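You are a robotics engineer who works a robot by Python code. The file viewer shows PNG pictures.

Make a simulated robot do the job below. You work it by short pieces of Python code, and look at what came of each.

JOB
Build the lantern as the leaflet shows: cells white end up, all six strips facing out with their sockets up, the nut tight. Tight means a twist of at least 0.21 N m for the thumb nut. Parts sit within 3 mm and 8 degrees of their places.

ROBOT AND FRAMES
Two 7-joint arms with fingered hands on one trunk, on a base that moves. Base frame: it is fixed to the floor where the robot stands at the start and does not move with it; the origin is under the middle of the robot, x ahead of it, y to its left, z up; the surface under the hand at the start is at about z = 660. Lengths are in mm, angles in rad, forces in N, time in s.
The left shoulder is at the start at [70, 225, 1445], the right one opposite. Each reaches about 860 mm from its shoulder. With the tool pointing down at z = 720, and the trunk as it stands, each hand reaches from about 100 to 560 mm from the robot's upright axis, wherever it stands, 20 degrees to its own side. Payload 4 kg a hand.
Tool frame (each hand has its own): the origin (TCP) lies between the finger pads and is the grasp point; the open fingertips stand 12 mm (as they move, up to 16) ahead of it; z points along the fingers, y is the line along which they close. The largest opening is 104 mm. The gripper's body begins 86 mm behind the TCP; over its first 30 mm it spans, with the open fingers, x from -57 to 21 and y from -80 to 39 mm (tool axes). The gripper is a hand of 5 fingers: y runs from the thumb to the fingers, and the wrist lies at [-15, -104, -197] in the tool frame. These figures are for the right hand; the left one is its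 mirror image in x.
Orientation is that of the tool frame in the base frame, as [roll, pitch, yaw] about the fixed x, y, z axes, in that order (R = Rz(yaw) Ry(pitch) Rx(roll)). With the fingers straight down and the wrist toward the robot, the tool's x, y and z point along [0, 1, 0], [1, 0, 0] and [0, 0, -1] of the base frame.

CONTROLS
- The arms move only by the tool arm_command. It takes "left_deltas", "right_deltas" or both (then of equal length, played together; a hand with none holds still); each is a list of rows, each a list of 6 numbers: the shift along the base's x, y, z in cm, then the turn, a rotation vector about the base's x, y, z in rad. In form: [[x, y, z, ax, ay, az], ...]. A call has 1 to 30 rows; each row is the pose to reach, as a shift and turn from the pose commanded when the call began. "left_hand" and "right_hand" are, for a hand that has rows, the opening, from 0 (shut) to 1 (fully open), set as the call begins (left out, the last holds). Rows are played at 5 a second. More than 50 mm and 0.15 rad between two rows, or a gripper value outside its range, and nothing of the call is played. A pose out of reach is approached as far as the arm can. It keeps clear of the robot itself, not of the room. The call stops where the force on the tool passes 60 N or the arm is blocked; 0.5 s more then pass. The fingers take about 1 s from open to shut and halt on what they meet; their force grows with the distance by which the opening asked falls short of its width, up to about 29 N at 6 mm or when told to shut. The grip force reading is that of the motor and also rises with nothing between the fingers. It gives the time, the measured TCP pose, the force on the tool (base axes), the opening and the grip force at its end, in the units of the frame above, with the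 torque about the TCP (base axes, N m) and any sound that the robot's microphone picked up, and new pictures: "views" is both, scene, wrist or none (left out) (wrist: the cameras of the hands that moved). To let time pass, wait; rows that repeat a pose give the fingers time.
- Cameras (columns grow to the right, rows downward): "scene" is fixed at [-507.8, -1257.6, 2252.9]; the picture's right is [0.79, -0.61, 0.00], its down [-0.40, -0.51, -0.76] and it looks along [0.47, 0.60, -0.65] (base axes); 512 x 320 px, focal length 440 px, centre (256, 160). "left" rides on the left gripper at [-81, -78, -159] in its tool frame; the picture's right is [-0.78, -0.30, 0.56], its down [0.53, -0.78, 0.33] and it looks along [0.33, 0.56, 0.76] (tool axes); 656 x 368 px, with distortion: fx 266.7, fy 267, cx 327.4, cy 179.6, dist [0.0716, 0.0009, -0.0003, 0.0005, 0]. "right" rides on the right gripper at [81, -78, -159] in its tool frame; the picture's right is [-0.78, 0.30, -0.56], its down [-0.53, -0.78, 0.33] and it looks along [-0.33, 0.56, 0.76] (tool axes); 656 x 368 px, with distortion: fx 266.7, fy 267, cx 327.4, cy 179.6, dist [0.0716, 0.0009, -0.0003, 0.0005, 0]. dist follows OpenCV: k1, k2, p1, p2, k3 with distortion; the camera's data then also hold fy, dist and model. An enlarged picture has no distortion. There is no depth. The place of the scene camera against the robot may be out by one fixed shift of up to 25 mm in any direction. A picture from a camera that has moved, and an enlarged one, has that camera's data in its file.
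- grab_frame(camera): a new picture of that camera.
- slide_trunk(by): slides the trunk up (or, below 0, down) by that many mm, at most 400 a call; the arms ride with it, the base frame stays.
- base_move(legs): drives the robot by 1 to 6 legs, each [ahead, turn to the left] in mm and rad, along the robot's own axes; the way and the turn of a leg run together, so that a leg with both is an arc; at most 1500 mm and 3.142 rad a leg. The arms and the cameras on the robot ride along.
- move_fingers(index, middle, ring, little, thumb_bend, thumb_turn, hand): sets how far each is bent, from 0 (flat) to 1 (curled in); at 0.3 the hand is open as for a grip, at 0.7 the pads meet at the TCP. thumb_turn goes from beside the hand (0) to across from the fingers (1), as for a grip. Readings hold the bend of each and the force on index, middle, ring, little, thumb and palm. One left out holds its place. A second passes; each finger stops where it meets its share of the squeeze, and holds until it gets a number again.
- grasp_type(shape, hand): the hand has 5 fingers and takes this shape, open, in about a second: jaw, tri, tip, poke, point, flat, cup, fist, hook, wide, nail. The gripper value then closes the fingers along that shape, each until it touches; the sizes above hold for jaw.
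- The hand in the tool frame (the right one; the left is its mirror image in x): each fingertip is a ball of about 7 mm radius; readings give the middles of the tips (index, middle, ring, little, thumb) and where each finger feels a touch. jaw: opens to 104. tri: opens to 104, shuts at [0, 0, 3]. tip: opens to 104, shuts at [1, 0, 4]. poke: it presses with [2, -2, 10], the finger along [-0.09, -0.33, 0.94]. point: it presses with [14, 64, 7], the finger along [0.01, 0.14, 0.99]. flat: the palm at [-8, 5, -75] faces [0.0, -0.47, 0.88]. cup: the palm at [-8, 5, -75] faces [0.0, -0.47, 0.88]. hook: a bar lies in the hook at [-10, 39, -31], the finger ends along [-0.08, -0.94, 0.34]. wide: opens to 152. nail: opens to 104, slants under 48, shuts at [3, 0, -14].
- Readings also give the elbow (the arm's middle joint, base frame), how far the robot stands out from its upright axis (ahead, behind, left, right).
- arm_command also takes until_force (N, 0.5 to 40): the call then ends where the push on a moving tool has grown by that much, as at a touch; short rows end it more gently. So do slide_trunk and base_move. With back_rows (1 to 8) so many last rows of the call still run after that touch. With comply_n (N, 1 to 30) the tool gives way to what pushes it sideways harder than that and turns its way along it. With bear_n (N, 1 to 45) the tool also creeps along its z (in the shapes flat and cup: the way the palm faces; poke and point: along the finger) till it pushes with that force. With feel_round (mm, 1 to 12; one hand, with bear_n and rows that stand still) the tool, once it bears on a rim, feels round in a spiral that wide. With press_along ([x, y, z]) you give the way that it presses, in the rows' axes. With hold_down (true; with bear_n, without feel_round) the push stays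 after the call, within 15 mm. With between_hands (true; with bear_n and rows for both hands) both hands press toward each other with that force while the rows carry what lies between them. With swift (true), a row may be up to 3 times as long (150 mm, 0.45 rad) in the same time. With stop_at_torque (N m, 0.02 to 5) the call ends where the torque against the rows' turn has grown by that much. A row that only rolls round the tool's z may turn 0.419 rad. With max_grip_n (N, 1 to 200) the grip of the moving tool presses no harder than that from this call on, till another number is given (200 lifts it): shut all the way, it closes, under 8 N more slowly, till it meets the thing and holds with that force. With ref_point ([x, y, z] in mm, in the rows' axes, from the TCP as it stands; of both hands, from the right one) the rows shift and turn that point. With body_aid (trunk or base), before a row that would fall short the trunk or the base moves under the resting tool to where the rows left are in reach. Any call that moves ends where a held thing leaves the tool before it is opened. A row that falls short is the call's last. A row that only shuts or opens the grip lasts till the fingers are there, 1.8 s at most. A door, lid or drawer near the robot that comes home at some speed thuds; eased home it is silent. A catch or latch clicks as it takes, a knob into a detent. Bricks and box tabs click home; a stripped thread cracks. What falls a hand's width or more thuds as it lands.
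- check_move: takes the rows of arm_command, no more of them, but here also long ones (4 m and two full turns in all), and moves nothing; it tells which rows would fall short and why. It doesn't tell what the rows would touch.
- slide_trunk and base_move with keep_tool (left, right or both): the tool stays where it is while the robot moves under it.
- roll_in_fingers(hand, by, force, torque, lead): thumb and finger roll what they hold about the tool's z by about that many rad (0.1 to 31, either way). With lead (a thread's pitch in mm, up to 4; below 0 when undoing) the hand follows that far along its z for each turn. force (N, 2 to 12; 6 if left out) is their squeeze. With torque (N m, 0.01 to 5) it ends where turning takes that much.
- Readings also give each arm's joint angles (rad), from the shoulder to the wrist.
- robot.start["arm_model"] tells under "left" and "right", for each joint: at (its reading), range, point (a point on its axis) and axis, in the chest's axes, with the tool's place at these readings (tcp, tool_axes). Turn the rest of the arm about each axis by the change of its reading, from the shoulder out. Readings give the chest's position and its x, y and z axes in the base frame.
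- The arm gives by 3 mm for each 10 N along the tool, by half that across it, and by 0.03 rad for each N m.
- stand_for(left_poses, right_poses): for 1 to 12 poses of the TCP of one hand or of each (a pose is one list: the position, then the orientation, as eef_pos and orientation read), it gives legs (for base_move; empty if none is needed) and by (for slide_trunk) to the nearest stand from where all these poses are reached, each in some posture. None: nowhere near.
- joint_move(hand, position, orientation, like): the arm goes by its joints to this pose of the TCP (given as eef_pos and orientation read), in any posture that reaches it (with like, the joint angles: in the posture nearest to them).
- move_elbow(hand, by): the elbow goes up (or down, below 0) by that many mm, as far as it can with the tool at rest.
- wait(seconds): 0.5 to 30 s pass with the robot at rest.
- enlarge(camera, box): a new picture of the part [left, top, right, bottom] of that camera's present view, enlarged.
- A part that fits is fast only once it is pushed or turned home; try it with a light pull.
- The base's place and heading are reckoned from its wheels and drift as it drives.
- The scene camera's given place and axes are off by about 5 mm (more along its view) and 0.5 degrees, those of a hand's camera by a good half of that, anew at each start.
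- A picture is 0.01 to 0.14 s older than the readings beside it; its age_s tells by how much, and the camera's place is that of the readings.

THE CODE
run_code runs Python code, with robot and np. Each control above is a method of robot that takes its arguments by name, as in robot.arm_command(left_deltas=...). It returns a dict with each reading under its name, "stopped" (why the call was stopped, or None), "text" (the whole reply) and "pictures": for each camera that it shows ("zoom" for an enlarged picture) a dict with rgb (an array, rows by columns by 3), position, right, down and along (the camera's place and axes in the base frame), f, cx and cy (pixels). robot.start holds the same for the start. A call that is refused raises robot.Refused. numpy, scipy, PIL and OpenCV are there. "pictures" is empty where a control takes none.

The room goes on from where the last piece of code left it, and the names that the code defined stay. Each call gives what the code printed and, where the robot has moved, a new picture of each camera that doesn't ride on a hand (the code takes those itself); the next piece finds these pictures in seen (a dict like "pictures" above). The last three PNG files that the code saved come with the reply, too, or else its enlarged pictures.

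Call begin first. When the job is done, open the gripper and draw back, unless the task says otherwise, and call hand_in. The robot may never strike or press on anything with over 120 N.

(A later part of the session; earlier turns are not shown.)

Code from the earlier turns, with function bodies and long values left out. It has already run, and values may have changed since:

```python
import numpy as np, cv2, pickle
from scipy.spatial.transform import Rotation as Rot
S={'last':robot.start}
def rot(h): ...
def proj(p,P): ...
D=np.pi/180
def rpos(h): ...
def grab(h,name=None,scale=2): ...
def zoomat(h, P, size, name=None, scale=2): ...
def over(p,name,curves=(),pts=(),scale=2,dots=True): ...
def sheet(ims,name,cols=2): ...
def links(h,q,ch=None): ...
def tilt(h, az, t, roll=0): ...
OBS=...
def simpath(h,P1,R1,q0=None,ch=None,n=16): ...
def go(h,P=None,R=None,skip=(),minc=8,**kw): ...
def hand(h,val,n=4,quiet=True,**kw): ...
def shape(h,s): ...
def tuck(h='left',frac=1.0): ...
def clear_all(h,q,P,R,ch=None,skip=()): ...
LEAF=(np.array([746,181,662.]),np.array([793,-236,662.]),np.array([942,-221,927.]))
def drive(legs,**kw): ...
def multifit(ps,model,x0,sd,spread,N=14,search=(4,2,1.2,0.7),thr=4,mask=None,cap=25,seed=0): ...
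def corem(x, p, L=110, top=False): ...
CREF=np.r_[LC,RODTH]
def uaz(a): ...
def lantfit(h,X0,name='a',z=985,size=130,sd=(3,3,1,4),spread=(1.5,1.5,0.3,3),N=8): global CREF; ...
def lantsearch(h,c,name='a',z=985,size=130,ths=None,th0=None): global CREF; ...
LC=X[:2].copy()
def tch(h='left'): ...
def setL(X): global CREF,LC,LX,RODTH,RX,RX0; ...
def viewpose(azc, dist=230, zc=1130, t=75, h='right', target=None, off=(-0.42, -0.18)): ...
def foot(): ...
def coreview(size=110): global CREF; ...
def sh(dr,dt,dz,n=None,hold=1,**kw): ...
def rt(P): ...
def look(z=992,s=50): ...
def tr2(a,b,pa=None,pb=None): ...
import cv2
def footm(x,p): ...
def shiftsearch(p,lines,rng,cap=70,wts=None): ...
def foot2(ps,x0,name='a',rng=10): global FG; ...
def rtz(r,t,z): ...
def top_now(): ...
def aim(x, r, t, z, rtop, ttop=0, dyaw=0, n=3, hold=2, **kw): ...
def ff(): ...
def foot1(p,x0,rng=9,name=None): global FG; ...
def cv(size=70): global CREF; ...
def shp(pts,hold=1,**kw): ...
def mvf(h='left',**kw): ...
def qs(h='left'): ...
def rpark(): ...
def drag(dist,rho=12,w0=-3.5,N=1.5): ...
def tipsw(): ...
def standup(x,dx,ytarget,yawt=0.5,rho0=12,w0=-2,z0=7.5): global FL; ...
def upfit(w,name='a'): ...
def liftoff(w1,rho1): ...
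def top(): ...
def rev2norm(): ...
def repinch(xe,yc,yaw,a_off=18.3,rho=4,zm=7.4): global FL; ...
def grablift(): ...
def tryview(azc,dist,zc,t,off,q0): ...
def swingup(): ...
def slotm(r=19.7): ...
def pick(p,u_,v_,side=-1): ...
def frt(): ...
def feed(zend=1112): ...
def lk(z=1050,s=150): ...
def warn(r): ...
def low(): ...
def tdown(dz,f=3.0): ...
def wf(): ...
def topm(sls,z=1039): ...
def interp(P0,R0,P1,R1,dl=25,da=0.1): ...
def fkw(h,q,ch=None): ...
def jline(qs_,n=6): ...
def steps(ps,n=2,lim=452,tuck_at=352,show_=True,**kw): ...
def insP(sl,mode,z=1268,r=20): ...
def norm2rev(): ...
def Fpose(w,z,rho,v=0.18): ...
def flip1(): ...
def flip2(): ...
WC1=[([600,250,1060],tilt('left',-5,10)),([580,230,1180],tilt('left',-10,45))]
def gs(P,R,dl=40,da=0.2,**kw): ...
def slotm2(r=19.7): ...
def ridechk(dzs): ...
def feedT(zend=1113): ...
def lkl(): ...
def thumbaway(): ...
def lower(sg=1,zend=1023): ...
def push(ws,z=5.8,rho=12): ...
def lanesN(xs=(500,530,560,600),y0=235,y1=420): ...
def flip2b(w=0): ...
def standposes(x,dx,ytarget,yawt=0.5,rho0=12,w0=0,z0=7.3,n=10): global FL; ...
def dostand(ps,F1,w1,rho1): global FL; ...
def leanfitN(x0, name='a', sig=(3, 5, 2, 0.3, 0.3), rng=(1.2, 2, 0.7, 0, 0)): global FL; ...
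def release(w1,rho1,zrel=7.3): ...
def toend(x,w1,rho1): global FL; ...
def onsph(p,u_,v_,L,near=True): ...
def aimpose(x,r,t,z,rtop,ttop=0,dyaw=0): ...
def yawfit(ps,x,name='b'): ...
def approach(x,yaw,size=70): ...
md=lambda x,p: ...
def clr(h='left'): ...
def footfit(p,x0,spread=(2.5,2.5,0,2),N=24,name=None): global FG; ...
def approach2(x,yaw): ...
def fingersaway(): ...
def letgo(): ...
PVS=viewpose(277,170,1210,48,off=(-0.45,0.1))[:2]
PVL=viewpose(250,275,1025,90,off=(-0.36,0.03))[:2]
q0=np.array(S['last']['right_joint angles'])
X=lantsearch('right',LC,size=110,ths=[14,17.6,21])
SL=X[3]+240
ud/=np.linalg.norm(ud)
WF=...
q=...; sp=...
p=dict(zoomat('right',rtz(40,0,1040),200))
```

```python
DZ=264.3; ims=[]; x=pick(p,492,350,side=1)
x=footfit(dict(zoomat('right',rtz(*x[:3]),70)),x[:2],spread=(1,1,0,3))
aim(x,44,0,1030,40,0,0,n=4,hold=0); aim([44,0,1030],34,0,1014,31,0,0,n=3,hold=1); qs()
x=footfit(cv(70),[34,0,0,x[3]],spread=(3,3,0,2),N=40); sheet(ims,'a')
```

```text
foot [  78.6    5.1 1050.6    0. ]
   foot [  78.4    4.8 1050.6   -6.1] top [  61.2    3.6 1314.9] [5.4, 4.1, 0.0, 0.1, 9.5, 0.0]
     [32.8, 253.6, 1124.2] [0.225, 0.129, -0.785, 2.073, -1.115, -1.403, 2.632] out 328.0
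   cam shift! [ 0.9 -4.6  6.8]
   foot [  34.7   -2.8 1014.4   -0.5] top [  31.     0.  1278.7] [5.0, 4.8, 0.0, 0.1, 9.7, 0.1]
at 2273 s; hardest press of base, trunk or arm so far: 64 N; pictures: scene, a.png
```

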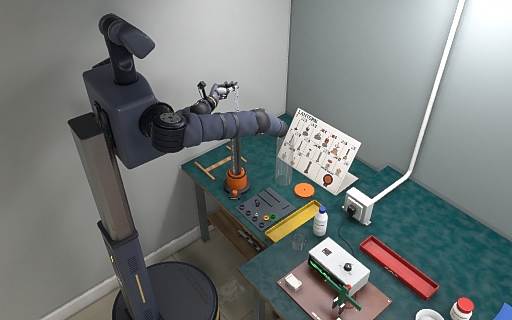

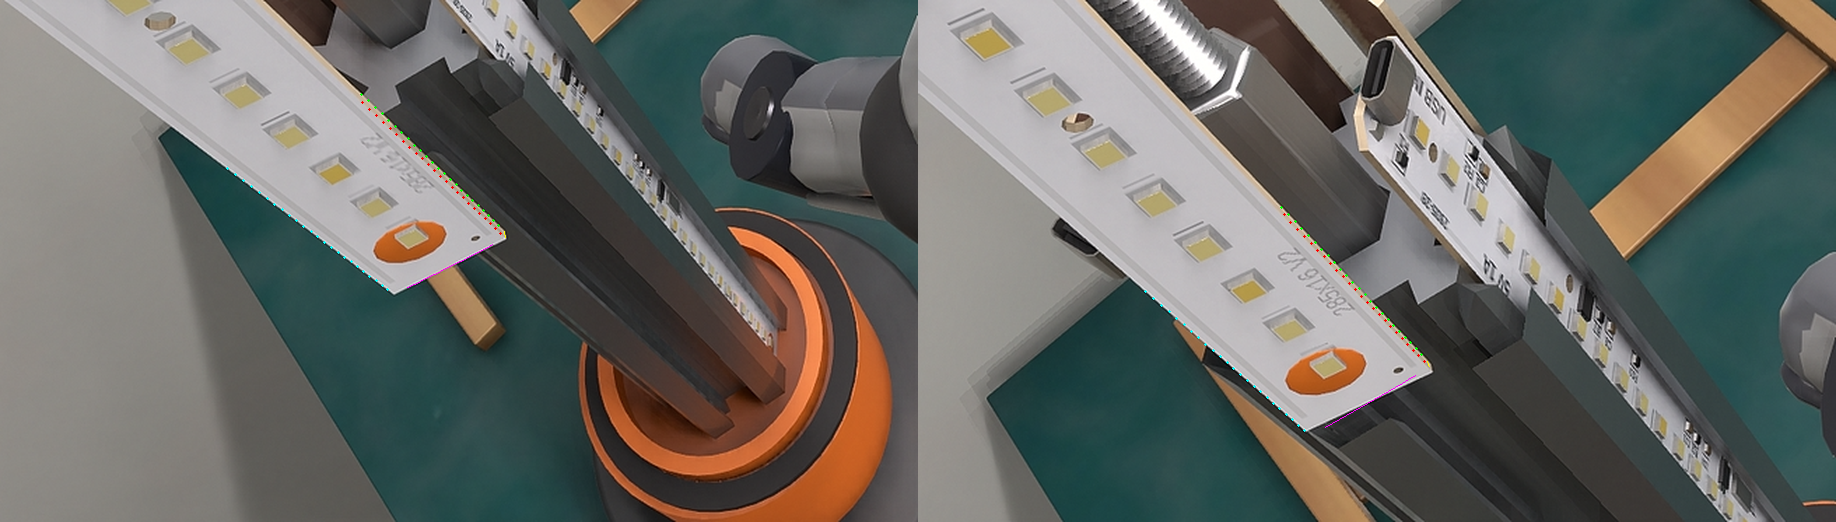

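```python
def cvr(size=70,d=(0,0,0.4)):
    global CREF
    CREF=np.r_[LX[0],LX[1],LX[3]]
    p=dict(zoomat('right',np.r_[LC+14*uaz(SL)[:2],1003],size)); p['position']=np.array(p['position'])+d
    p['md']=corem(np.r_[LX[0],LX[1],LX[2]-250,0,0,LX[3],27.03,5.95],p,L=60,top=True); return p
ims=[]; ps_=cvr(70); x=footfit(ps_,[32,-2,0,-4],spread=(2,2,0,2),N=40); ims.append(over(ps_,None,ps_['md'],scale=1.4))
q0=np.array(S['last']['right_joint angles']); mid=(np.array([470,0,1000.]),tilt('right',108,70))
sp=simpath('right',*mid,q0,None,6); sp+=simpath('right',*PVL,sp[-1][0],None,6); print([round(min(clear_all('right',s[0],s[2],s[3]).values())) for s in sp],sp[-1][1])
sheet(ims,'a')
```

```text
foot [  34.5   -3.2 1014.4   -5.8] top [  31.     0.  1278.7] [5.0, 4.8, 0.0, 0.1, 9.7, 0.1]
[52, 56, 62, 69, 76, 83, 91, 91, 83, 75, 68, 62, 57, 52] 9.773589214448193e-07
at 2273 s; hardest press of base, trunk or arm so far: 64 N; pictures: a.png
```

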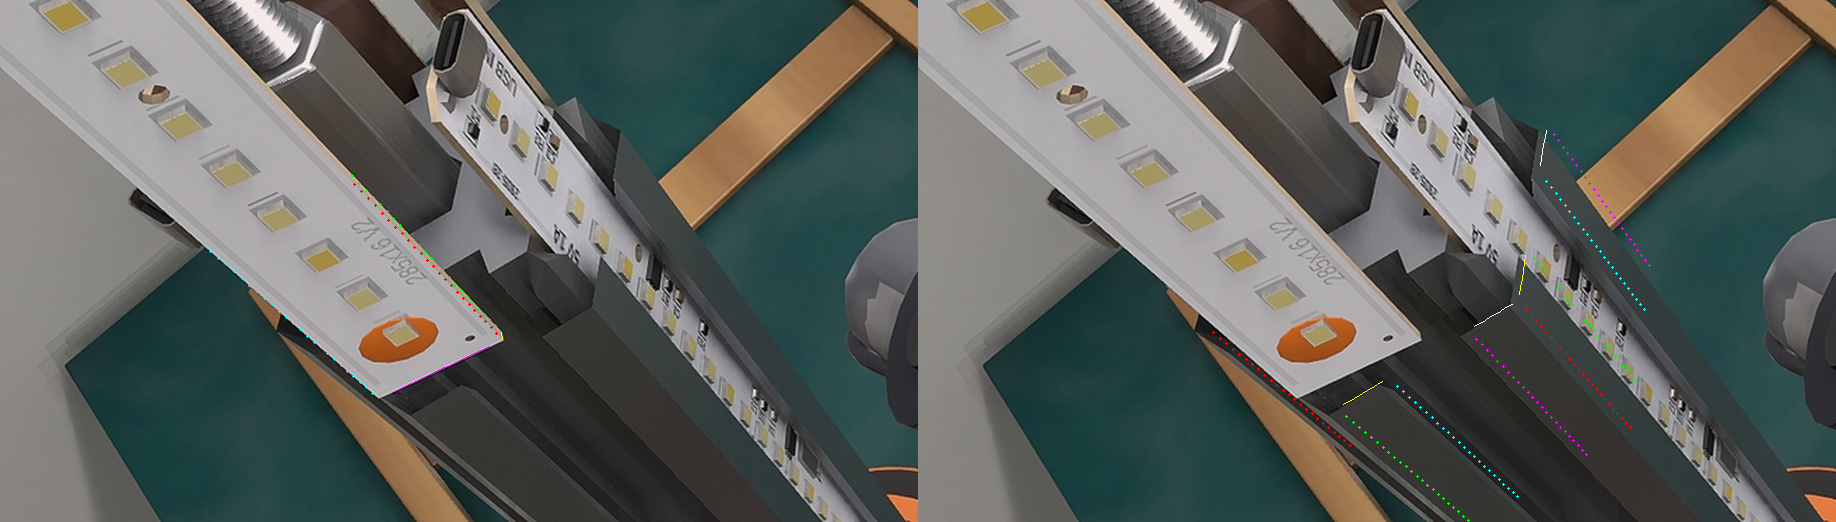

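```python
def cv2d(size=70,zc=1003):
    global CREF
    CREF=np.r_[LX[0],LX[1],LX[3]]
    p=dict(zoomat('right',np.r_[LC+12*uaz(SL)[:2],zc],size)); e1,e2=np.array(p['right']),np.array(p['down'])
    def md(x,p):
        c=np.array(LX[:3])+e1*x[0]+e2*x[1]; return corem(np.r_[c[0],c[1],c[2]-250,0,0,LX[3],27.03,5.95],p,L=60,top=True)
    import io,contextlib
    with contextlib.redirect_stdout(io.StringIO()): X=multifit([p],md,[0,0],(2,2),(1.2,1.2),N=12,search=(1.5,0.8,0.5),thr=5)
    d=-(e1*X[0]+e2*X[1]); p['position']=np.array(p['position'])+d; p['md']=md([0,0],p)
    print('   cam',X.round(1)); return p
ims=[]; ps_=cv2d(70); x=footfit(ps_,[34.5,-3,0,-5],spread=(1.5,1.5,0,2),N=30); ims[-1]=over(ps_,None,ps_['md']+footm(x,ps_),scale=1.4)
go('right',*mid,quiet=True); go('right',*PVL,quiet=True); pl=cv2d(70); FG=top_now()
xl=multifit([pl],lambda x,p:(lambda m:m+[m[3],m[3]])(footm(x,p)),x,(0.05,2,2,0.05),(0,2,2,0),N=20,search=(1.5,0.8,0.4),thr=8,cap=40); print(xl,'DZ',FG[2]-xl[2])
ims.append(over(pl,None,pl['md']+footm(xl,pl),scale=1.4)); sheet(ims,'a')
```

```text
cam [-1.1  1.1]
   foot [  34.3   -1.7 1014.4   -5.9] top [  31.     0.  1278.7] [5.0, 4.8, 0.0, 0.1, 9.7, 0.1]
   cam [ 0.5 -0.1]
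   scores [4171, 4167, 4166, 4166, 4166, 2855]
   edgefit [  34.36   -3.29 1015.57   -5.93] inl [24, 24, 19, 14, 4, 14, 14]
[  34.36   -3.29 1015.57   -5.93] DZ 263.09351989041943
at 2275 s; hardest press of base, trunk or arm so far: 64 N; pictures: scene, a.png
```

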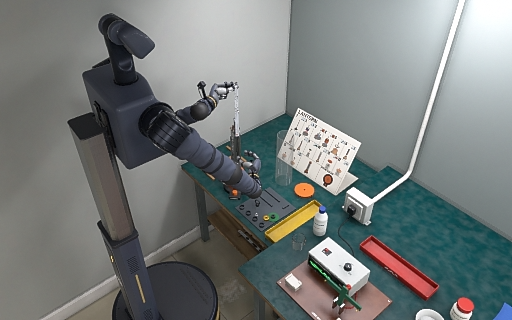

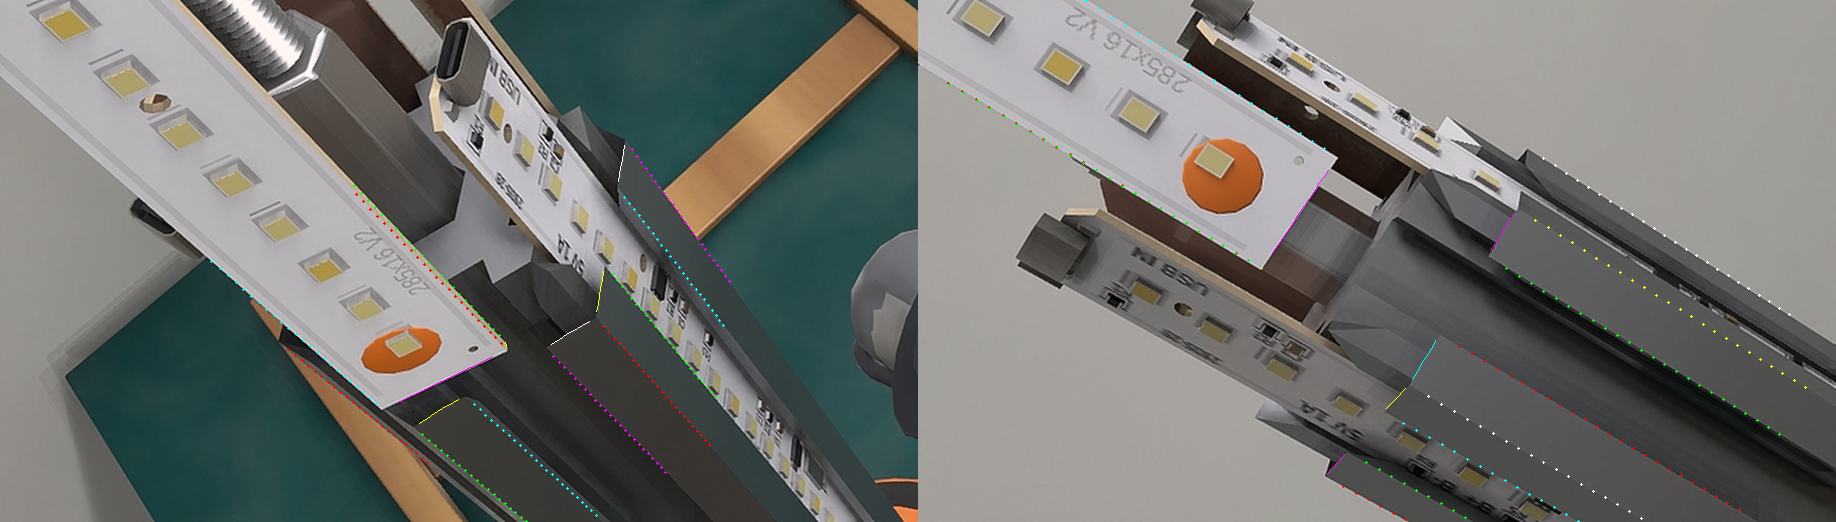

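```python
DZ=263.3; go('right',*mid,quiet=True); go('right',*PVS,quiet=True); ims=[]
x=footfit(cv2d(70),[35,-2,0,-5.9],spread=(2,2,0,1.5),N=30)
aim(x,27,0,1010,26,0,-x[3],n=4,hold=1); qs(); p=cv2d(70); x=footfit(p,[27,0,0,0],N=30); ims[-1]=over(p,None,p['md']+footm(x,p),scale=1.4); sheet(ims,'a')
```

```text
cam [-0.5  0.5]
   foot [  35.5   -3.4 1015.4   -5.9] top [  31.     0.  1278.7] [5.1, 4.4, 0.0, 0.1, 9.5, 0.1]
     [40.8, 236.8, 1124.0] [0.241, 0.077, -0.798, 2.002, -1.211, -1.477, 2.663] out 311.0
   cam [-0.8  0.6]
   foot [  29.4   -1.4 1010.     0.1] top [  26.1   -0.  1273.3] [5.0, 4.5, 0.0, 0.0, 9.4, 0.0]
at 2279 s; hardest press of base, trunk or arm so far: 64 N; pictures: scene, a.png
```

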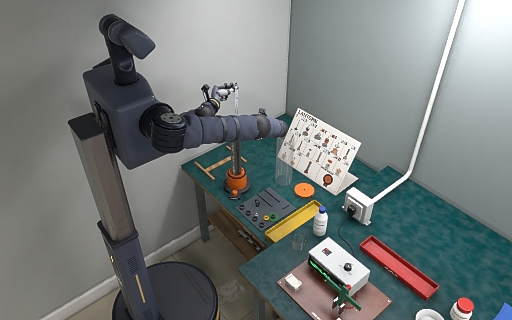

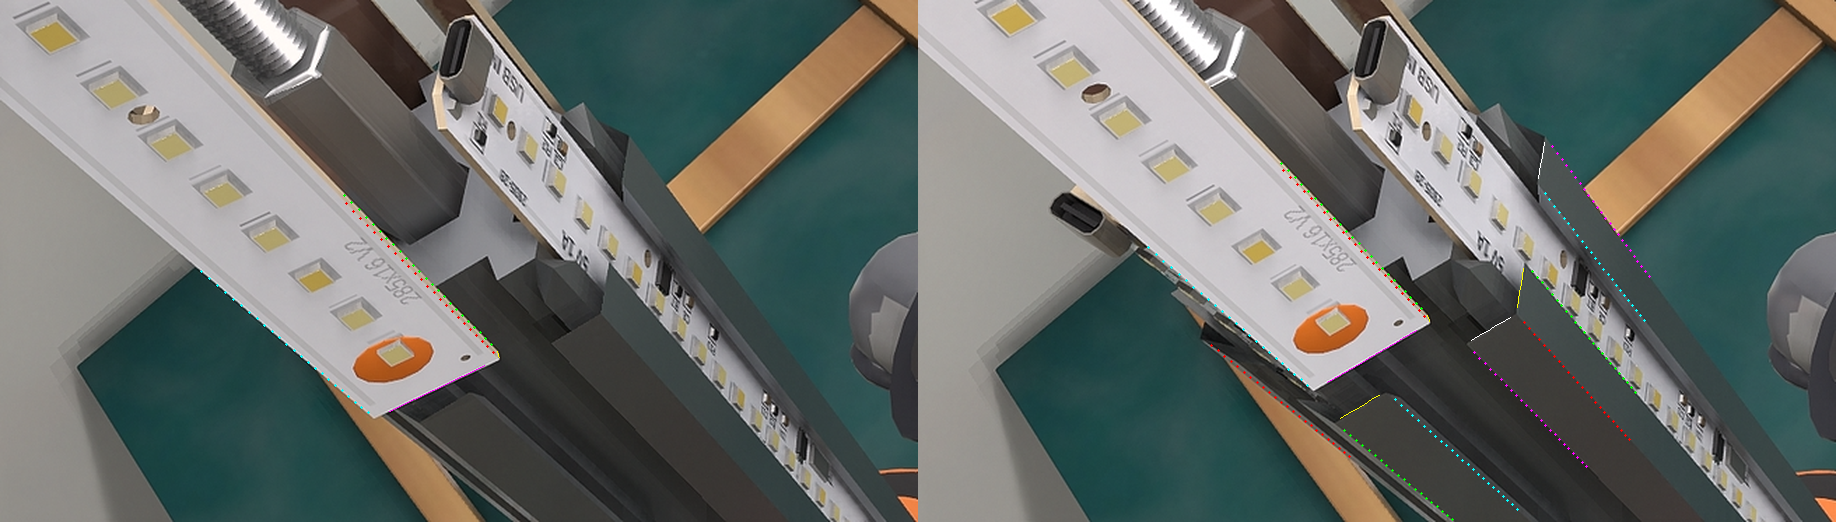

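```python
ims=[]
aim(x,24.5,0,1007,26,0,0,n=2,hold=1); x=footfit(cv2d(70),[24.5,0,0,0],spread=(1.5,1.5,0,1.5),N=20)
if abs(x[0]-24.5)<4 and abs(x[1])<3:
    aim(x,24,0,1001.8,25.5,0,0,n=2,hold=0); aim([24,0,1001.8],18.3,0,1001.8,24,0,0,n=2,hold=1); ff(); qs()
    ims.append(over(cv2d(55),None,slotm2(),scale=1.4))
sheet(ims,'a')
```

```text
cam [-0.6  0.7]
   foot [  23.4    1.4 1007.2   -0.4] top [  26.1   -0.1 1270.5] [5.1, 4.3, 0.1, 0.0, 9.5, 0.0]
    ff [5.3, 4.2, 0.1, 0.0, 9.4, 0.0] F [ 0.1 -0.3  0.4] top [  24.    -0.1 1265.1]
     [37.0, 241.5, 1122.8] [0.23, 0.099, -0.805, 1.983, -1.234, -1.461, 2.688] out 317.0
   cam [-0.7  0.5]
at 2282 s; hardest press of base, trunk or arm so far: 64 N; pictures: scene, a.png
```

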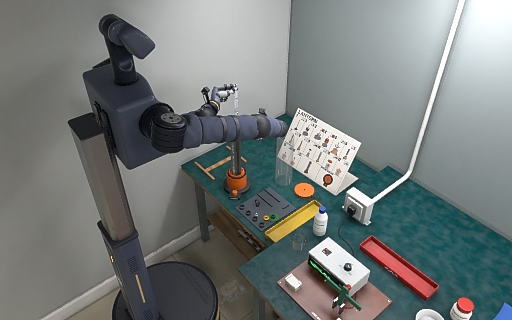

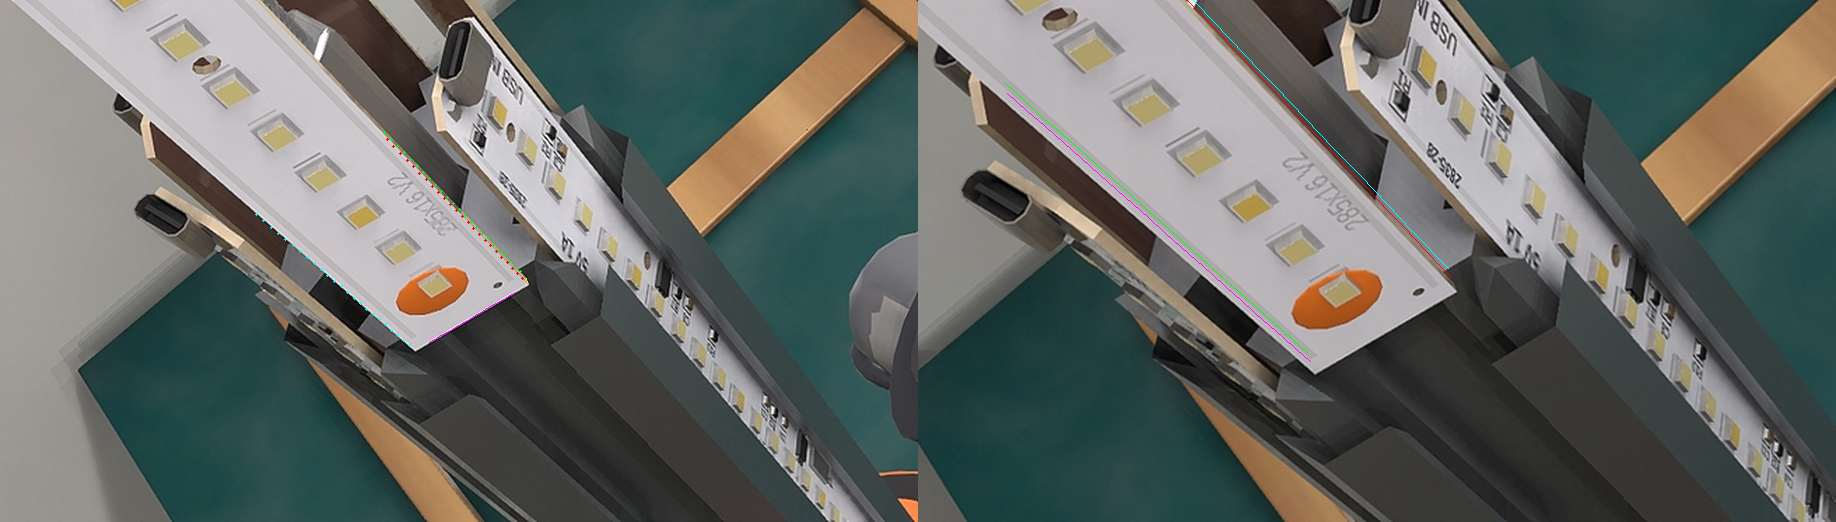

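```python
r=shp([(-1.5,0.2,-3),(-2.3,0.3,-7),(-3,0.2,-11),(-3.3,0,-15),(-3.3,0,-20),(-3.3,0,-25)],until_force=3); print(r['stopped']); wf(); qs()
p=cv2d(70); sheet([over(p,None,slotm2(),scale=1.4)],'a')
```

```text
None
   top [  20.9   -0.  1240. ] f [-0.34  0.31 -0.19] [5.4, 3.5, 0.0, 0.0, 9.0, 0.0] out 323.0 q5-7 [-1.25, -1.445, 2.777]
     [30.3, 249.9, 1122.4] [0.208, 0.124, -0.817, 1.927, -1.25, -1.445, 2.777] out 323.0
   cam [-0.7  0.5]
at 2284 s; hardest press of base, trunk or arm so far: 64 N; pictures: scene, a.png
```

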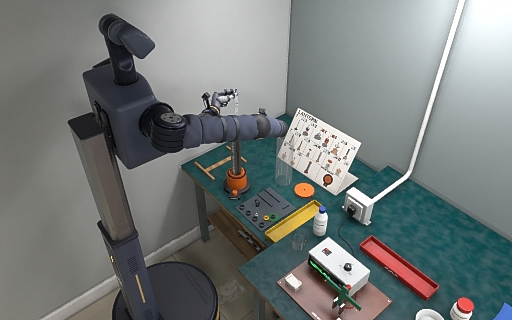

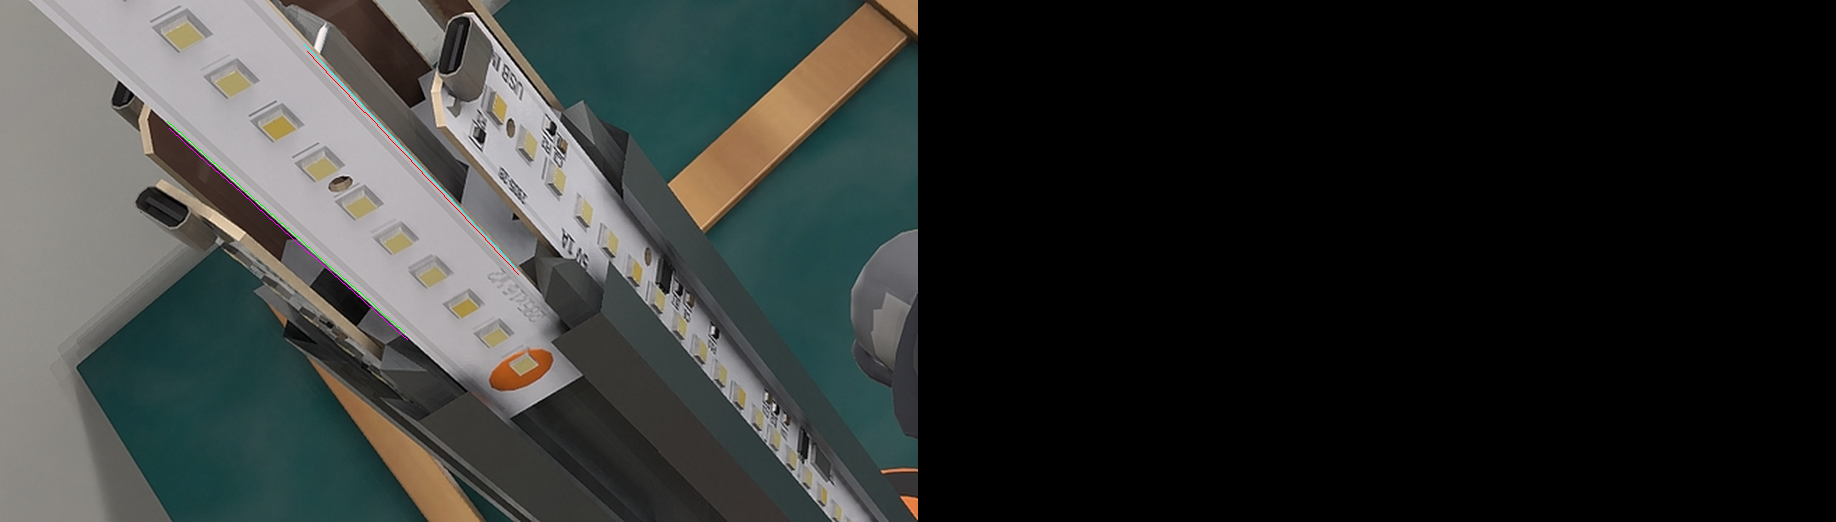

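```python
go('right',[440,-70,1170],tilt('right',75,60),quiet=True); ridechk([0,-120,-225]); qs(); qs('right')
for i,t in enumerate(S['last']['left_fingertips']): print(i, rt(rpos('left')+rot('left')@np.array(t)))
```

```text
0 [{}, {}]
-120 [{'rod': 8, 'core': 30, 'strips': 30}, {}]
-225 [{'rod': 1, 'core': -9, 'strips': -9}, {}]
     [32.1, 249.5, 1122.7] [0.209, 0.126, -0.817, 1.93, -1.248, -1.445, 2.775] out 323.0
     [124.8, -473.0, 1308.6] [0.925, 0.897, -1.382, 1.953, 0.099, -0.518, 2.351] out 323.0
0 [  18.9    0.7 1248.1]
1 [  18.1   -0.2 1229.8]
2 [  35.3  -67.5 1212.5]
3 [  36.6  -71.5 1200.4]
4 [  30.3   -0.4 1239. ]
at 2286 s; hardest press of base, trunk or arm so far: 64 N; pictures: scene
```

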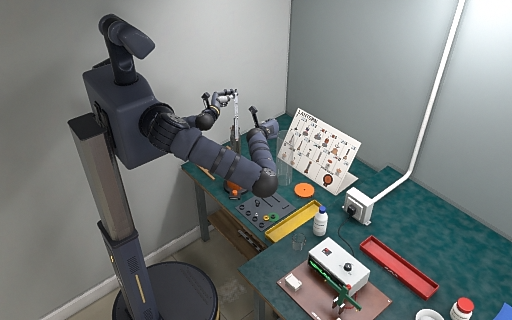

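```python
sh(-2.2,0,0,n=1,hold=1); wf(); feedT(1120); ims=[]; lkl(); tch(); qs()
for i,t in enumerate(S['last']['left_fingertips']): print(i, rt(rpos('left')+rot('left')@np.array(t)))
sheet(ims,'a')
```

```text
top [  18.6   -0.1 1240.1] f [ 0.41 -0.06 -0.08] [5.6, 3.2, 0.0, 0.1, 9.1, 0.0] out 325.0 q5-7 [-1.243, -1.443, 2.773]
   top [  18.6    0.  1196.1] f [0.37 0.02 0.26] [6.1, 3.7, 0.1, 0.0, 9.9, 0.0] out 326.0
   top [  18.6    0.  1152.2] f [-0.09 -0.07  0.13] [6.0, 4.2, 0.1, 0.0, 10.1, 0.1] out 326.0
   top [  18.6   -0.  1119.9] f [ 0.02 -0.33 -0.19] [5.2, 4.9, 0.0, 0.0, 10.0, 0.0] out 326.0
   tips [[-9.1, 4.5, 4.5], [7.9, 6.4, 4.5]] [-0.9, -6.5, 2.9] touch [[-9.3, 0.3, 4.1], [8.1, 1.7, 4.3], None, None, [-1.4, -1.2, 2.5]] ff [5.2, 4.9, 0.0, 0.0, 10.0, 0.0]
     [30.2, 254.4, 1007.4] [0.208, 0.134, -0.817, 1.929, -1.244, -1.445, 2.784] out 326.0
0 [  14.7   -0.1 1128.3]
1 [  13.5    0.  1111.2]
2 [  31.6  -67.9 1092.4]
3 [  32.9  -71.9 1080.3]
4 [  26.1   -0.4 1120.5]
at 2298 s; hardest press of base, trunk or arm so far: 64 N; pictures: scene, a.png
```

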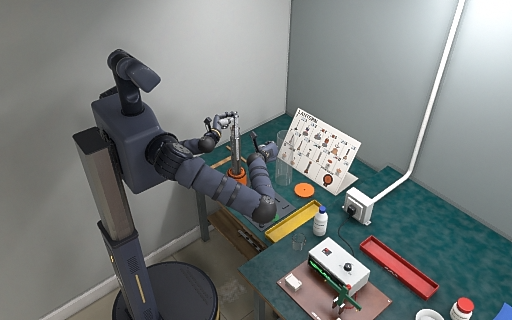

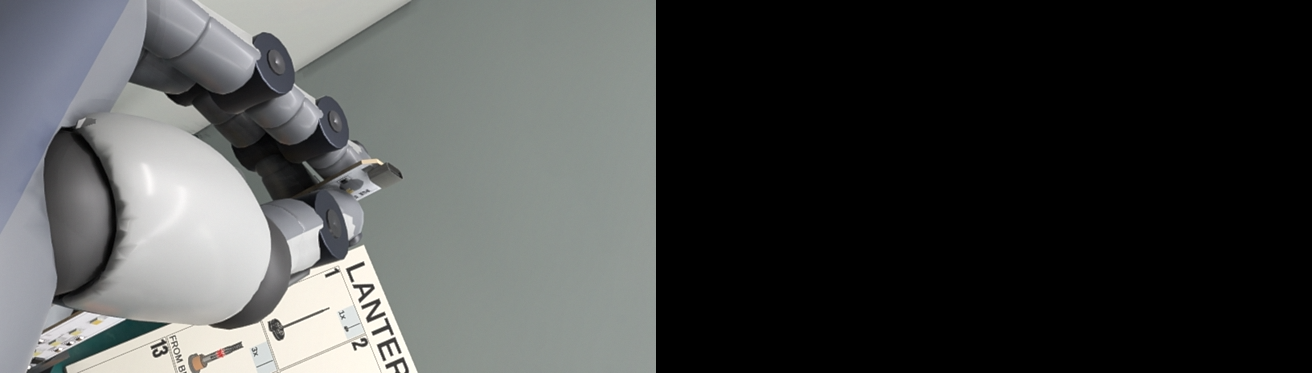

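```python
R=rot('left'); print(R.round(2))
for t in ([9,25,5],[10,45,6],[10,65,4]): print(rt(rpos('left')+R@np.array(t)))
```

```text
[[ 0.01  0.12  0.99]
 [-0.04  0.99 -0.12]
 [-1.   -0.04  0.02]]
[  -5.    -1.3 1109.4]
[ -25.    -2.3 1107.7]
[ -44.7   -6.4 1106.9]
at 2298 s; hardest press of base, trunk or arm so far: 64 N; pictures: none, as the robot has not moved
```

```python
ims=[]; fingersaway(); sheet(ims,'a')
```

```text
[array([   0.9,    2. , 1128.9]), array([  -3.3,    4.5, 1114.8]), array([  26.2,   -0.9, 1118.9])] [0.0, 0.1, 0.0, 0.0, 0.6, 0.0]
[array([ -17.3,    0.5, 1125.3]), array([ -29.8,    3.3, 1107.4]), array([  26.2,   -0.8, 1118.9])] [0.0, 0.1, 0.1, 0.0, 0.4, 0.0]
[array([ -23.5,   -1.6, 1124.3]), array([ -51.3,   -5.3, 1105.5]), array([  26.2,   -0.8, 1118.8])] [0.0, 0.0, 0.1, 0.0, 0.4, 0.0]
[array([ -34.7,   -5.7, 1124.4]), array([ -65.2,  -15. , 1105.4]), array([  26.2,   -0.8, 1118.8])] [0.0, 0.0, 0.0, 0.0, 0.5, 0.1]
[array([ -38.3,   -7.3, 1124.7]), array([ -72.9,  -23.2, 1104.8]), array([  26.2,   -0.8, 1118.9])] [0.0, 0.0, 0.1, 0.0, 0.6, 0.0]
[array([ -44. ,   -9.4, 1124.3]), array([ -72.8,  -23.3, 1104.8]), array([  26.2,   -0.9, 1118.9])] [0.1, 0.0, 0.0, 0.0, 0.6, 0.0]
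[array([ -44. ,   -9.4, 1124.3]), array([ -72.8,  -23.3, 1104.8]), array([  26.2,   -0.9, 1118.9])] [0.0, 0.1, 0.0, 0.0, 0.6, 0.0]
[array([ -53. ,  -16.3, 1124.1]), array([ -72.8,  -23.3, 1104.8]), array([  26.2,   -0.9, 1118.9])] [0.1, 0.1, 0.1, 0.0, 0.6, 0.0]
[array([ -63.7,  -25.6, 1125.9]), array([ -72.8,  -23.3, 1104.8]), array([  26.2,   -0.9, 1118.9])] [0.0, 0.1, 0.1, 0.1, 0.5, 0.0]
   top [  18.6   -0.  1119.9] f [ 0.44  0.07 -0.19] [0.0, 0.1, 0.1, 0.0, 0.6, 0.0] out 326.0 q5-7 [-1.244, -1.445, 2.786]
   tips [[-9.2, 85.4, -12.3], [10.7, 95.0, -10.0]] [0.7, -6.3, 2.4] touch [None, None, None, None, [-0.8, -0.5, 3.7]] ff [0.0, 0.1, 0.1, 0.0, 0.6, 0.0]
at 2310 s; hardest press of base, trunk or arm so far: 64 N; pictures: scene, a.png
```

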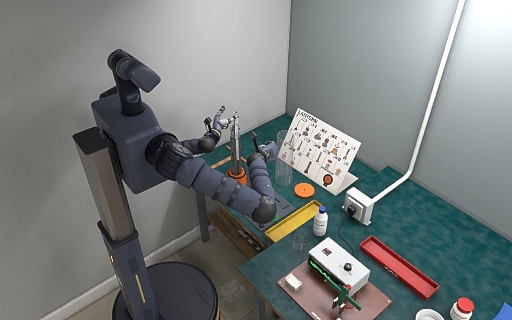

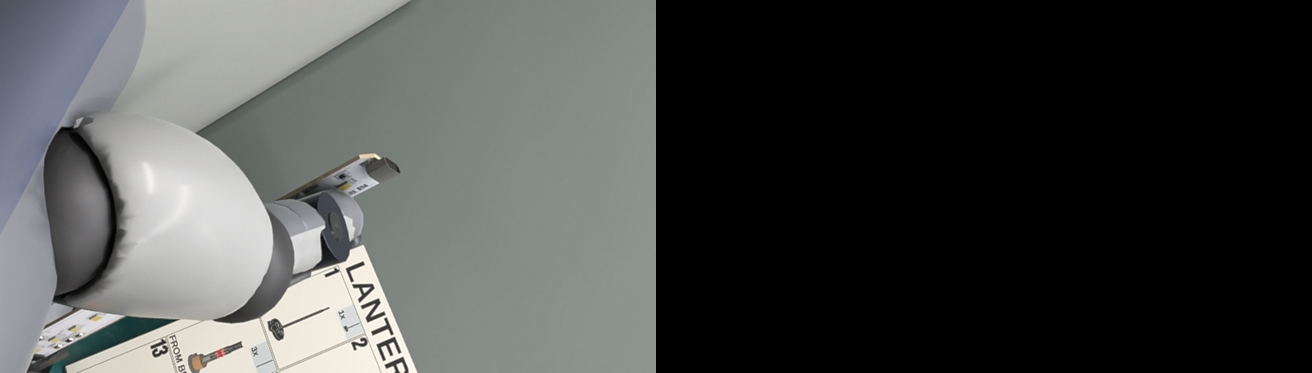

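```python
ims=[]; lower(); tch(); ims=ims[-2:]; letgo(); sheet(ims,'a')
```

```text
top [  18.7   -0.2 1089.9] f [ 0.69  0.21 -0.22] [0.1, 0.0, 0.0, 0.0, 0.5, 0.0] out 325.0
   top [  18.8   -0.2 1059.9] f [0.95 0.16 0.29] [0.0, 0.1, 0.0, 0.0, 0.6, 0.0] out 326.0
   top [  18.8   -0.2 1029.9] f [ 0.83 -0.28  0.02] [0.0, 0.0, 0.1, 0.1, 0.8, 0.1] out 325.0
   top [  18.8   -0.2 1023. ] f [ 0.77 -0.01 -0.18] [0.0, 0.0, 0.0, 0.0, 0.8, 0.0] out 326.0
   tips [[-10.0, 85.5, -13.4], [10.7, 95.0, -10.0]] [0.0, -8.0, 2.9] touch [None, None, None, None, [-0.3, -0.2, 4.5]] ff [0.0, 0.0, 0.0, 0.0, 0.8, 0.0]
   top [  19.5   -0.1 1023. ] f [ 0.31  0.35 -0.23] [0.1, 0.0, 0.0, 0.0, 0.5, 0.0] out 325.0 q5-7 [-1.243, -1.445, 2.777]
   top [  20.4   -0.2 1022.9] f [-0.01 -0.63 -0.13] [0.0, 0.0, 0.0, 0.0, 0.1, 0.0] out 325.0 q5-7 [-1.246, -1.447, 2.777]
   top [  20.4   -0.2 1022.9] f [ 0.04 -0.19  0.03] [0.0, 0.0, 0.0, 0.0, 0.0, 0.0] out 325.0 q5-7 [-1.246, -1.447, 2.777]
at 2325 s; hardest press of base, trunk or arm so far: 64 N; pictures: scene, a.png
```

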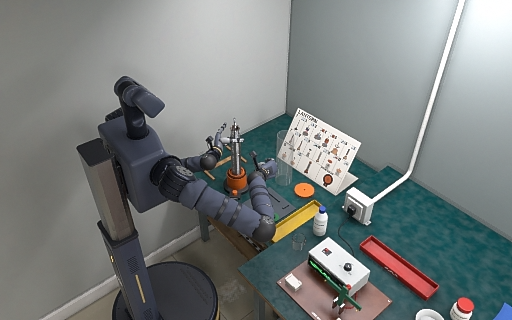

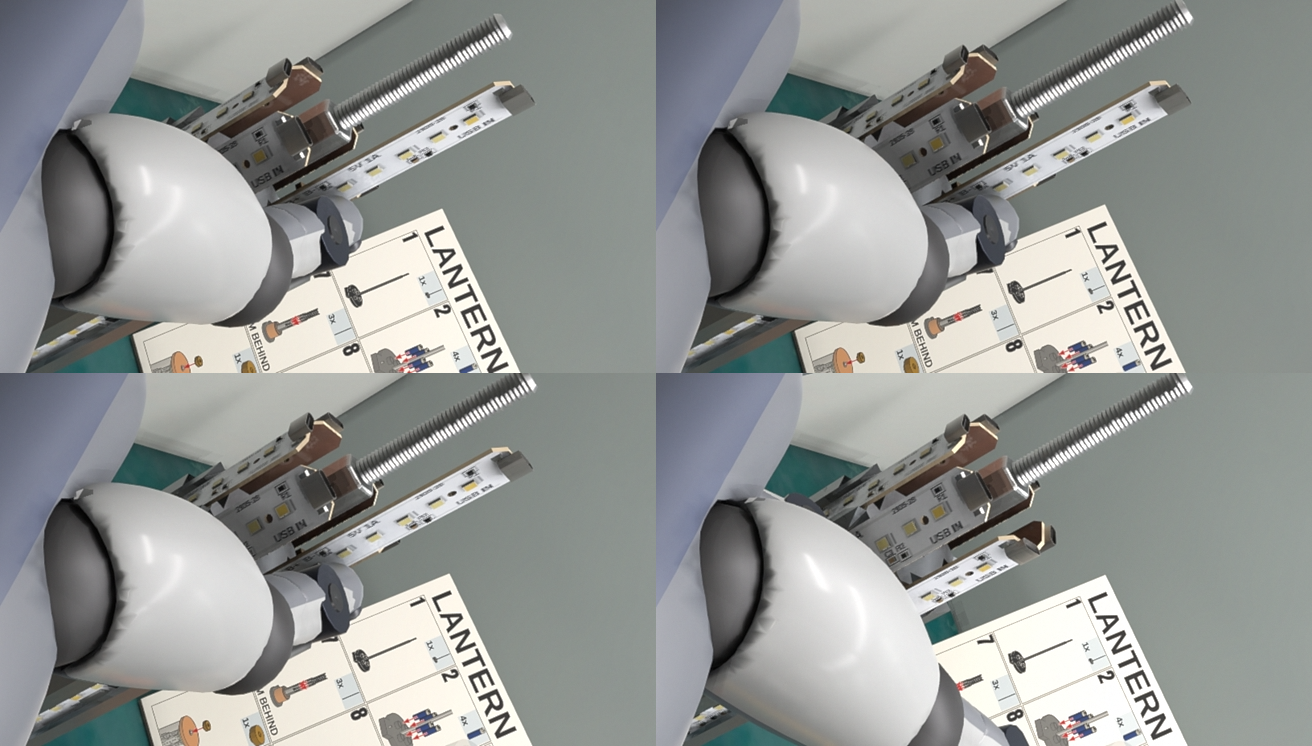

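```python
top(); NSTRIP=6; qs()
go('right',*PVS,quiet=True); X=lantfit('right',LX,name=None); p=cv2d(110)
sheet([over(p,None,topm([SL+60*k for k in range(6)]),scale=1.4)],'a'); print(X); print(LEAF)
```

```text
left pos [ 424.3  108.9 1238.4] rpy [-67.5  87.7 -74.1] F [0.2, 0.3, -0.6] T [0.0, 0.0, 0.0] gap 117.3 ff [0.0, 0.1, 0.1, 0.0, 0.0, 0.1]
right pos [ 442.2  -69.  1167.9] rpy [-179.9  -59.8   74.8] F [-0.4, 0.6, 0.9] T [-0.02, 0.0, 0.02] gap 30.7 ff [0.0, 0.0, 0.0, 0.1, 0.0, 0.0]
   chest [-120.8, -0.3, 1441.3] [-937.0, 3.0]
     [30.3, 252.1, 1124.5] [0.209, 0.129, -0.817, 1.93, -1.246, -1.445, 2.777] out 325.0
   scores [4519, 4517, 2681, 2632, 2479, 2221]
   edgefit [ 431.41  130.93 1002.87   17.39] inl [8, 24, 18, 19, 6, 5, 24, 24, 20, 24, 5, 6]
   cam [-2.  -0.2]
[ 431.41  130.93 1002.87   17.39]
(array([746., 181., 662.]), array([ 793., -236.,  662.]), array([ 942., -221.,  927.]))
at 2331 s; hardest press of base, trunk or arm so far: 64 N; pictures: scene, a.png
```

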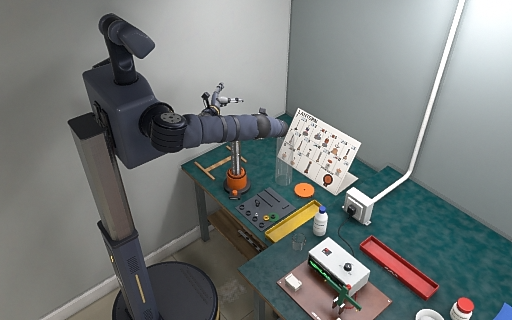

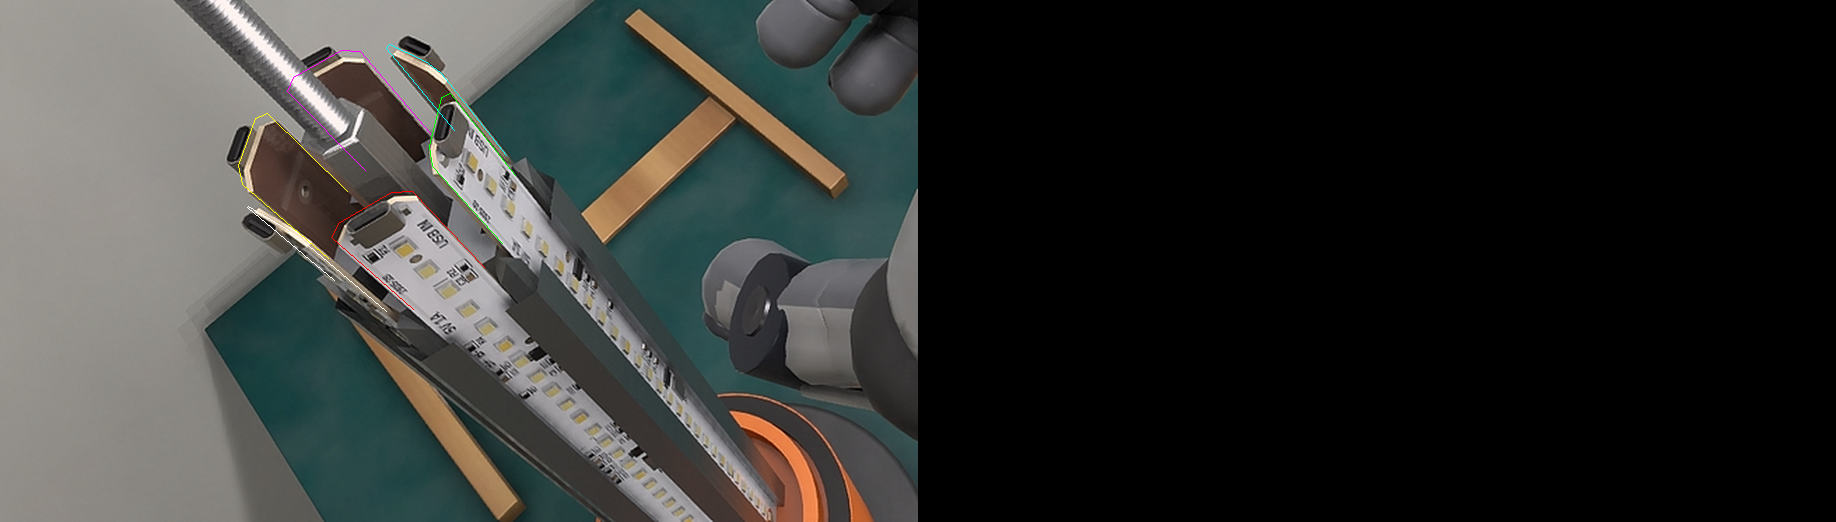

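```python
go('right',[380,-10,1150],tilt('right',85,55),quiet=True); go('right',[257,-30,1183],tilt('right',75,60),quiet=True)
shape('left','tri'); hand('left',0.3,4)
gs([385,195,1270],tilt('left',-12,68),dl=25,da=0.12,tuck_at=315); gs([400,260,1200],tilt('left',-10,55),dl=25,da=0.12,tuck_at=315)
drive([[150,0]]); clr(); clr('right')
a,b,c=LEAF; e1=b-a; e2=c-b
ims=[]
for s_,t_ in ((0.25,0.5),(0.5,0.5),(0.75,0.5),(0.12,0.2),(0.35,0.2),(0.8,0.2)):
    try: ims.append(over(zoomat('left',a+e1*s_+e2*t_,130),None,[],scale=1.4))
    except Exception as e: print(e)
sheet(ims,'a')
```

```text
tuck [  22.  312. 1133.] -> [  -9.7  255.9 1117.9] tcp off [0.5 0.6 1. ]
     [-9.7, 255.9, 1117.9] [0.073, 0.115, -0.447, 2.396, -0.784, -1.48, 1.963] out 325.0
     [-10.6, 308.3, 1124.2] [0.063, 0.274, -0.293, 2.286, -0.545, -1.524, 1.943] out 375.0
left pos [ 547.8  257.8 1201.2] rpy [-179.9   55.1  169.8] F [0.3, -0.2, 0.4] T [-0.01, -0.04, -0.01] gap 32.3 ff [0.0, 0.0, 0.0, 0.0, 0.0, 0.0]
right pos [ 403.4  -32.9 1184.5] rpy [-179.8  -60.3   74.8] F [-0.4, -0.7, -0.4] T [0.0, 0.01, 0.01] gap 30.7 ff [0.0, 0.0, 0.0, 0.0, 0.0, 0.0]
   base [22.3, -3.7, -0.005] chest [25.8, -1.7, 1443.0] elbows [134.4, 303.6, 1124.1] [222.5, -489.8, 1284.6] [545.0, 270.0, 374.0, 551.0]
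{}
{}
out of view 423.9858749203607 369.33276140807845
out of view 467.56044643723885 436.30355019515537
out of view 524.7090651322973 524.480920834581
out of view 403.33549802678755 412.66701054376165
out of view 485.36550986953307 557.5759559277146
at 2348 s; hardest press of base, trunk or arm so far: 64 N; pictures: scene, a.png
```

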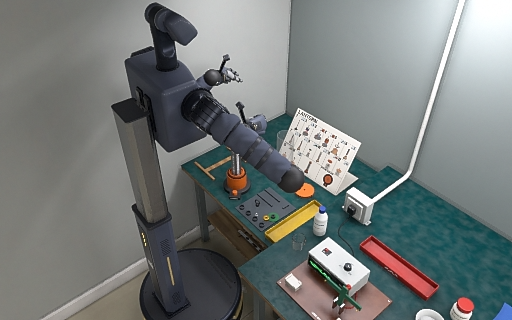

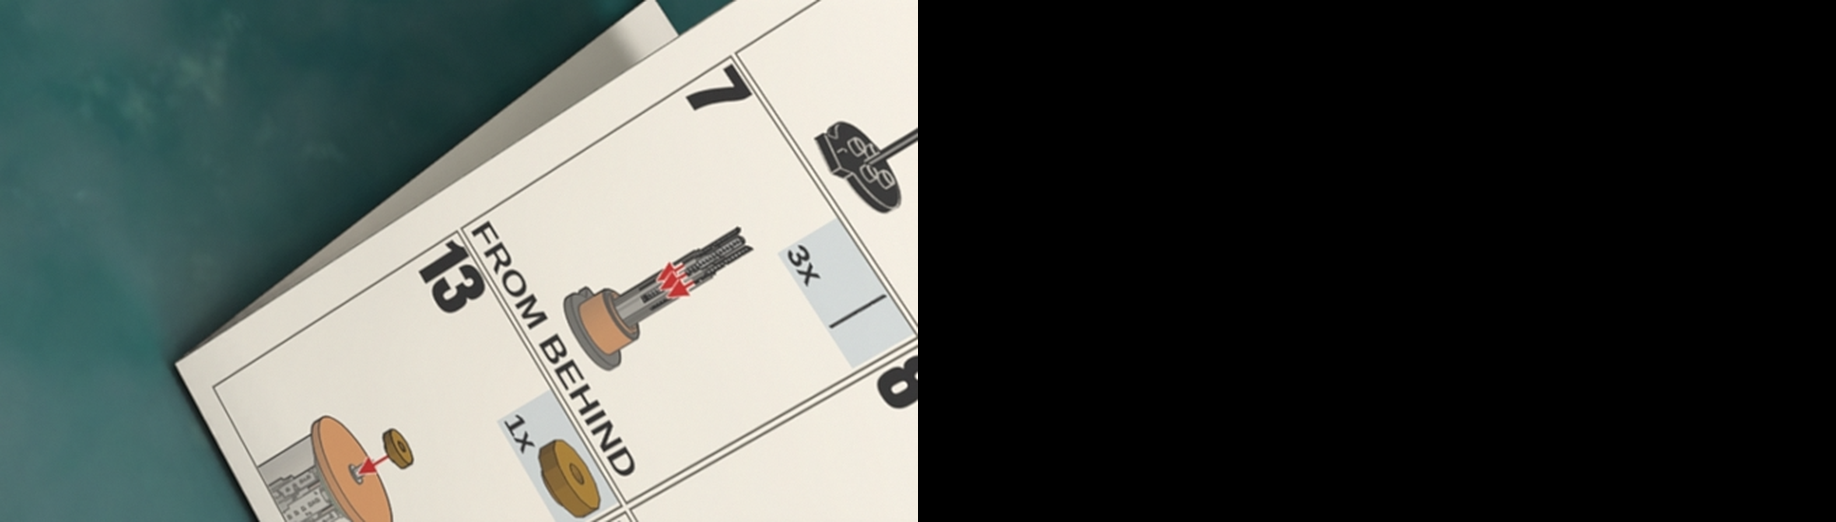

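```python
def lookpose(h,P,target,azs=range(-90,120,5),ts=range(0,95,5),off=(0.0,0.0)):
    s=1 if h=='right' else -1; cam=np.array([81*s,-78,-159.]); rt_=np.array([-0.78,0.30*s,-0.56*s]); dn=np.array([-0.53*s,-0.78,0.33]); al=np.array([-0.33*s,0.56,0.76]); best=None
    for az in azs:
        for t in ts:
            R=tilt(h,az,t); d=R.T@(np.array(target)-(np.array(P)+R@cam))
            if d@al<=0: continue
            e=(d@rt_/(d@al)-off[0])**2+(d@dn/(d@al)-off[1])**2
            if best is None or e<best[0]: best=(e,az,t)
    return best
tg=a+e1*0.55+e2*0.42; P=np.array([600,-130,1010.]); e,az,t=lookpose('right',P,tg,off=(-0.45,0.1)); print(e,az,t)
q0=np.array(S['last']['right_joint angles']); R=tilt('right',az,t); sp=simpath('right',P,R,q0,None,8); print([round(min(clear_all('right',s[0],s[2],s[3]).values())) for s in sp],sp[-1][1],sp[-1][0].round(2))
```

```text
8.56546191866667e-05 40 35
[168, 162, 163, 166, 173, 154, 136, 117, 102] 1.744698212516901e-05 [ 0.78  0.59 -1.44  1.7  -0.01 -1.27  2.47]
at 2348 s; hardest press of base, trunk or arm so far: 64 N; pictures: none, as the robot has not moved
```

```python
go('right',P,R,quiet=True); p=grab('right')
def rect(p,s0,s1,t0,t1,px=5):
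    W=int((s1-s0)*np.linalg.norm(e1)*px); Hh=int((t1-t0)*np.linalg.norm(e2)*px)
    ss,tt=np.meshgrid(np.linspace(s0,s1,W),np.linspace(t1,t0,Hh)); pts=a+ss.reshape(-1,1)*e1+tt.reshape(-1,1)*e2
    uv=np.array(proj(p,pts)).reshape(Hh,W,2).astype(np.float32)
    return cv2.remap(p['rgb'],uv[...,0],uv[...,1],cv2.INTER_CUBIC)
import cv2
from PIL import Image
out=[]
for s0,s1,t0,t1 in ((0.33,0.52,0.3,0.62),(0.49,0.68,0.3,0.62),(0.64,0.83,0.3,0.62),(0.8,0.99,0.3,0.62),(0.02,0.21,0.0,0.32),(0.17,0.36,0.0,0.32),(0.5,0.69,0.0,0.32),(0.66,0.85,0.0,0.32)):
    try: z=zoomat('right',a+e1*(s0+s1)/2+e2*(t0+t1)/2,120); out.append(rect(z,s0,s1,t0,t1))
    except Exception as ex: print(ex); out.append(np.zeros_like(out[0]))
h_=min(o.shape[0] for o in out); w_=min(o.shape[1] for o in out); out=[o[:h_,:w_] for o in out]
Image.fromarray(np.vstack([np.hstack(out[:4]),np.hstack(out[4:])])).save('a.png'); sheet([over(p,None,[],scale=1.4)],'b')
```

```text
at 2350 s; hardest press of base, trunk or arm so far: 64 N; pictures: scene, a.png, b.png
```

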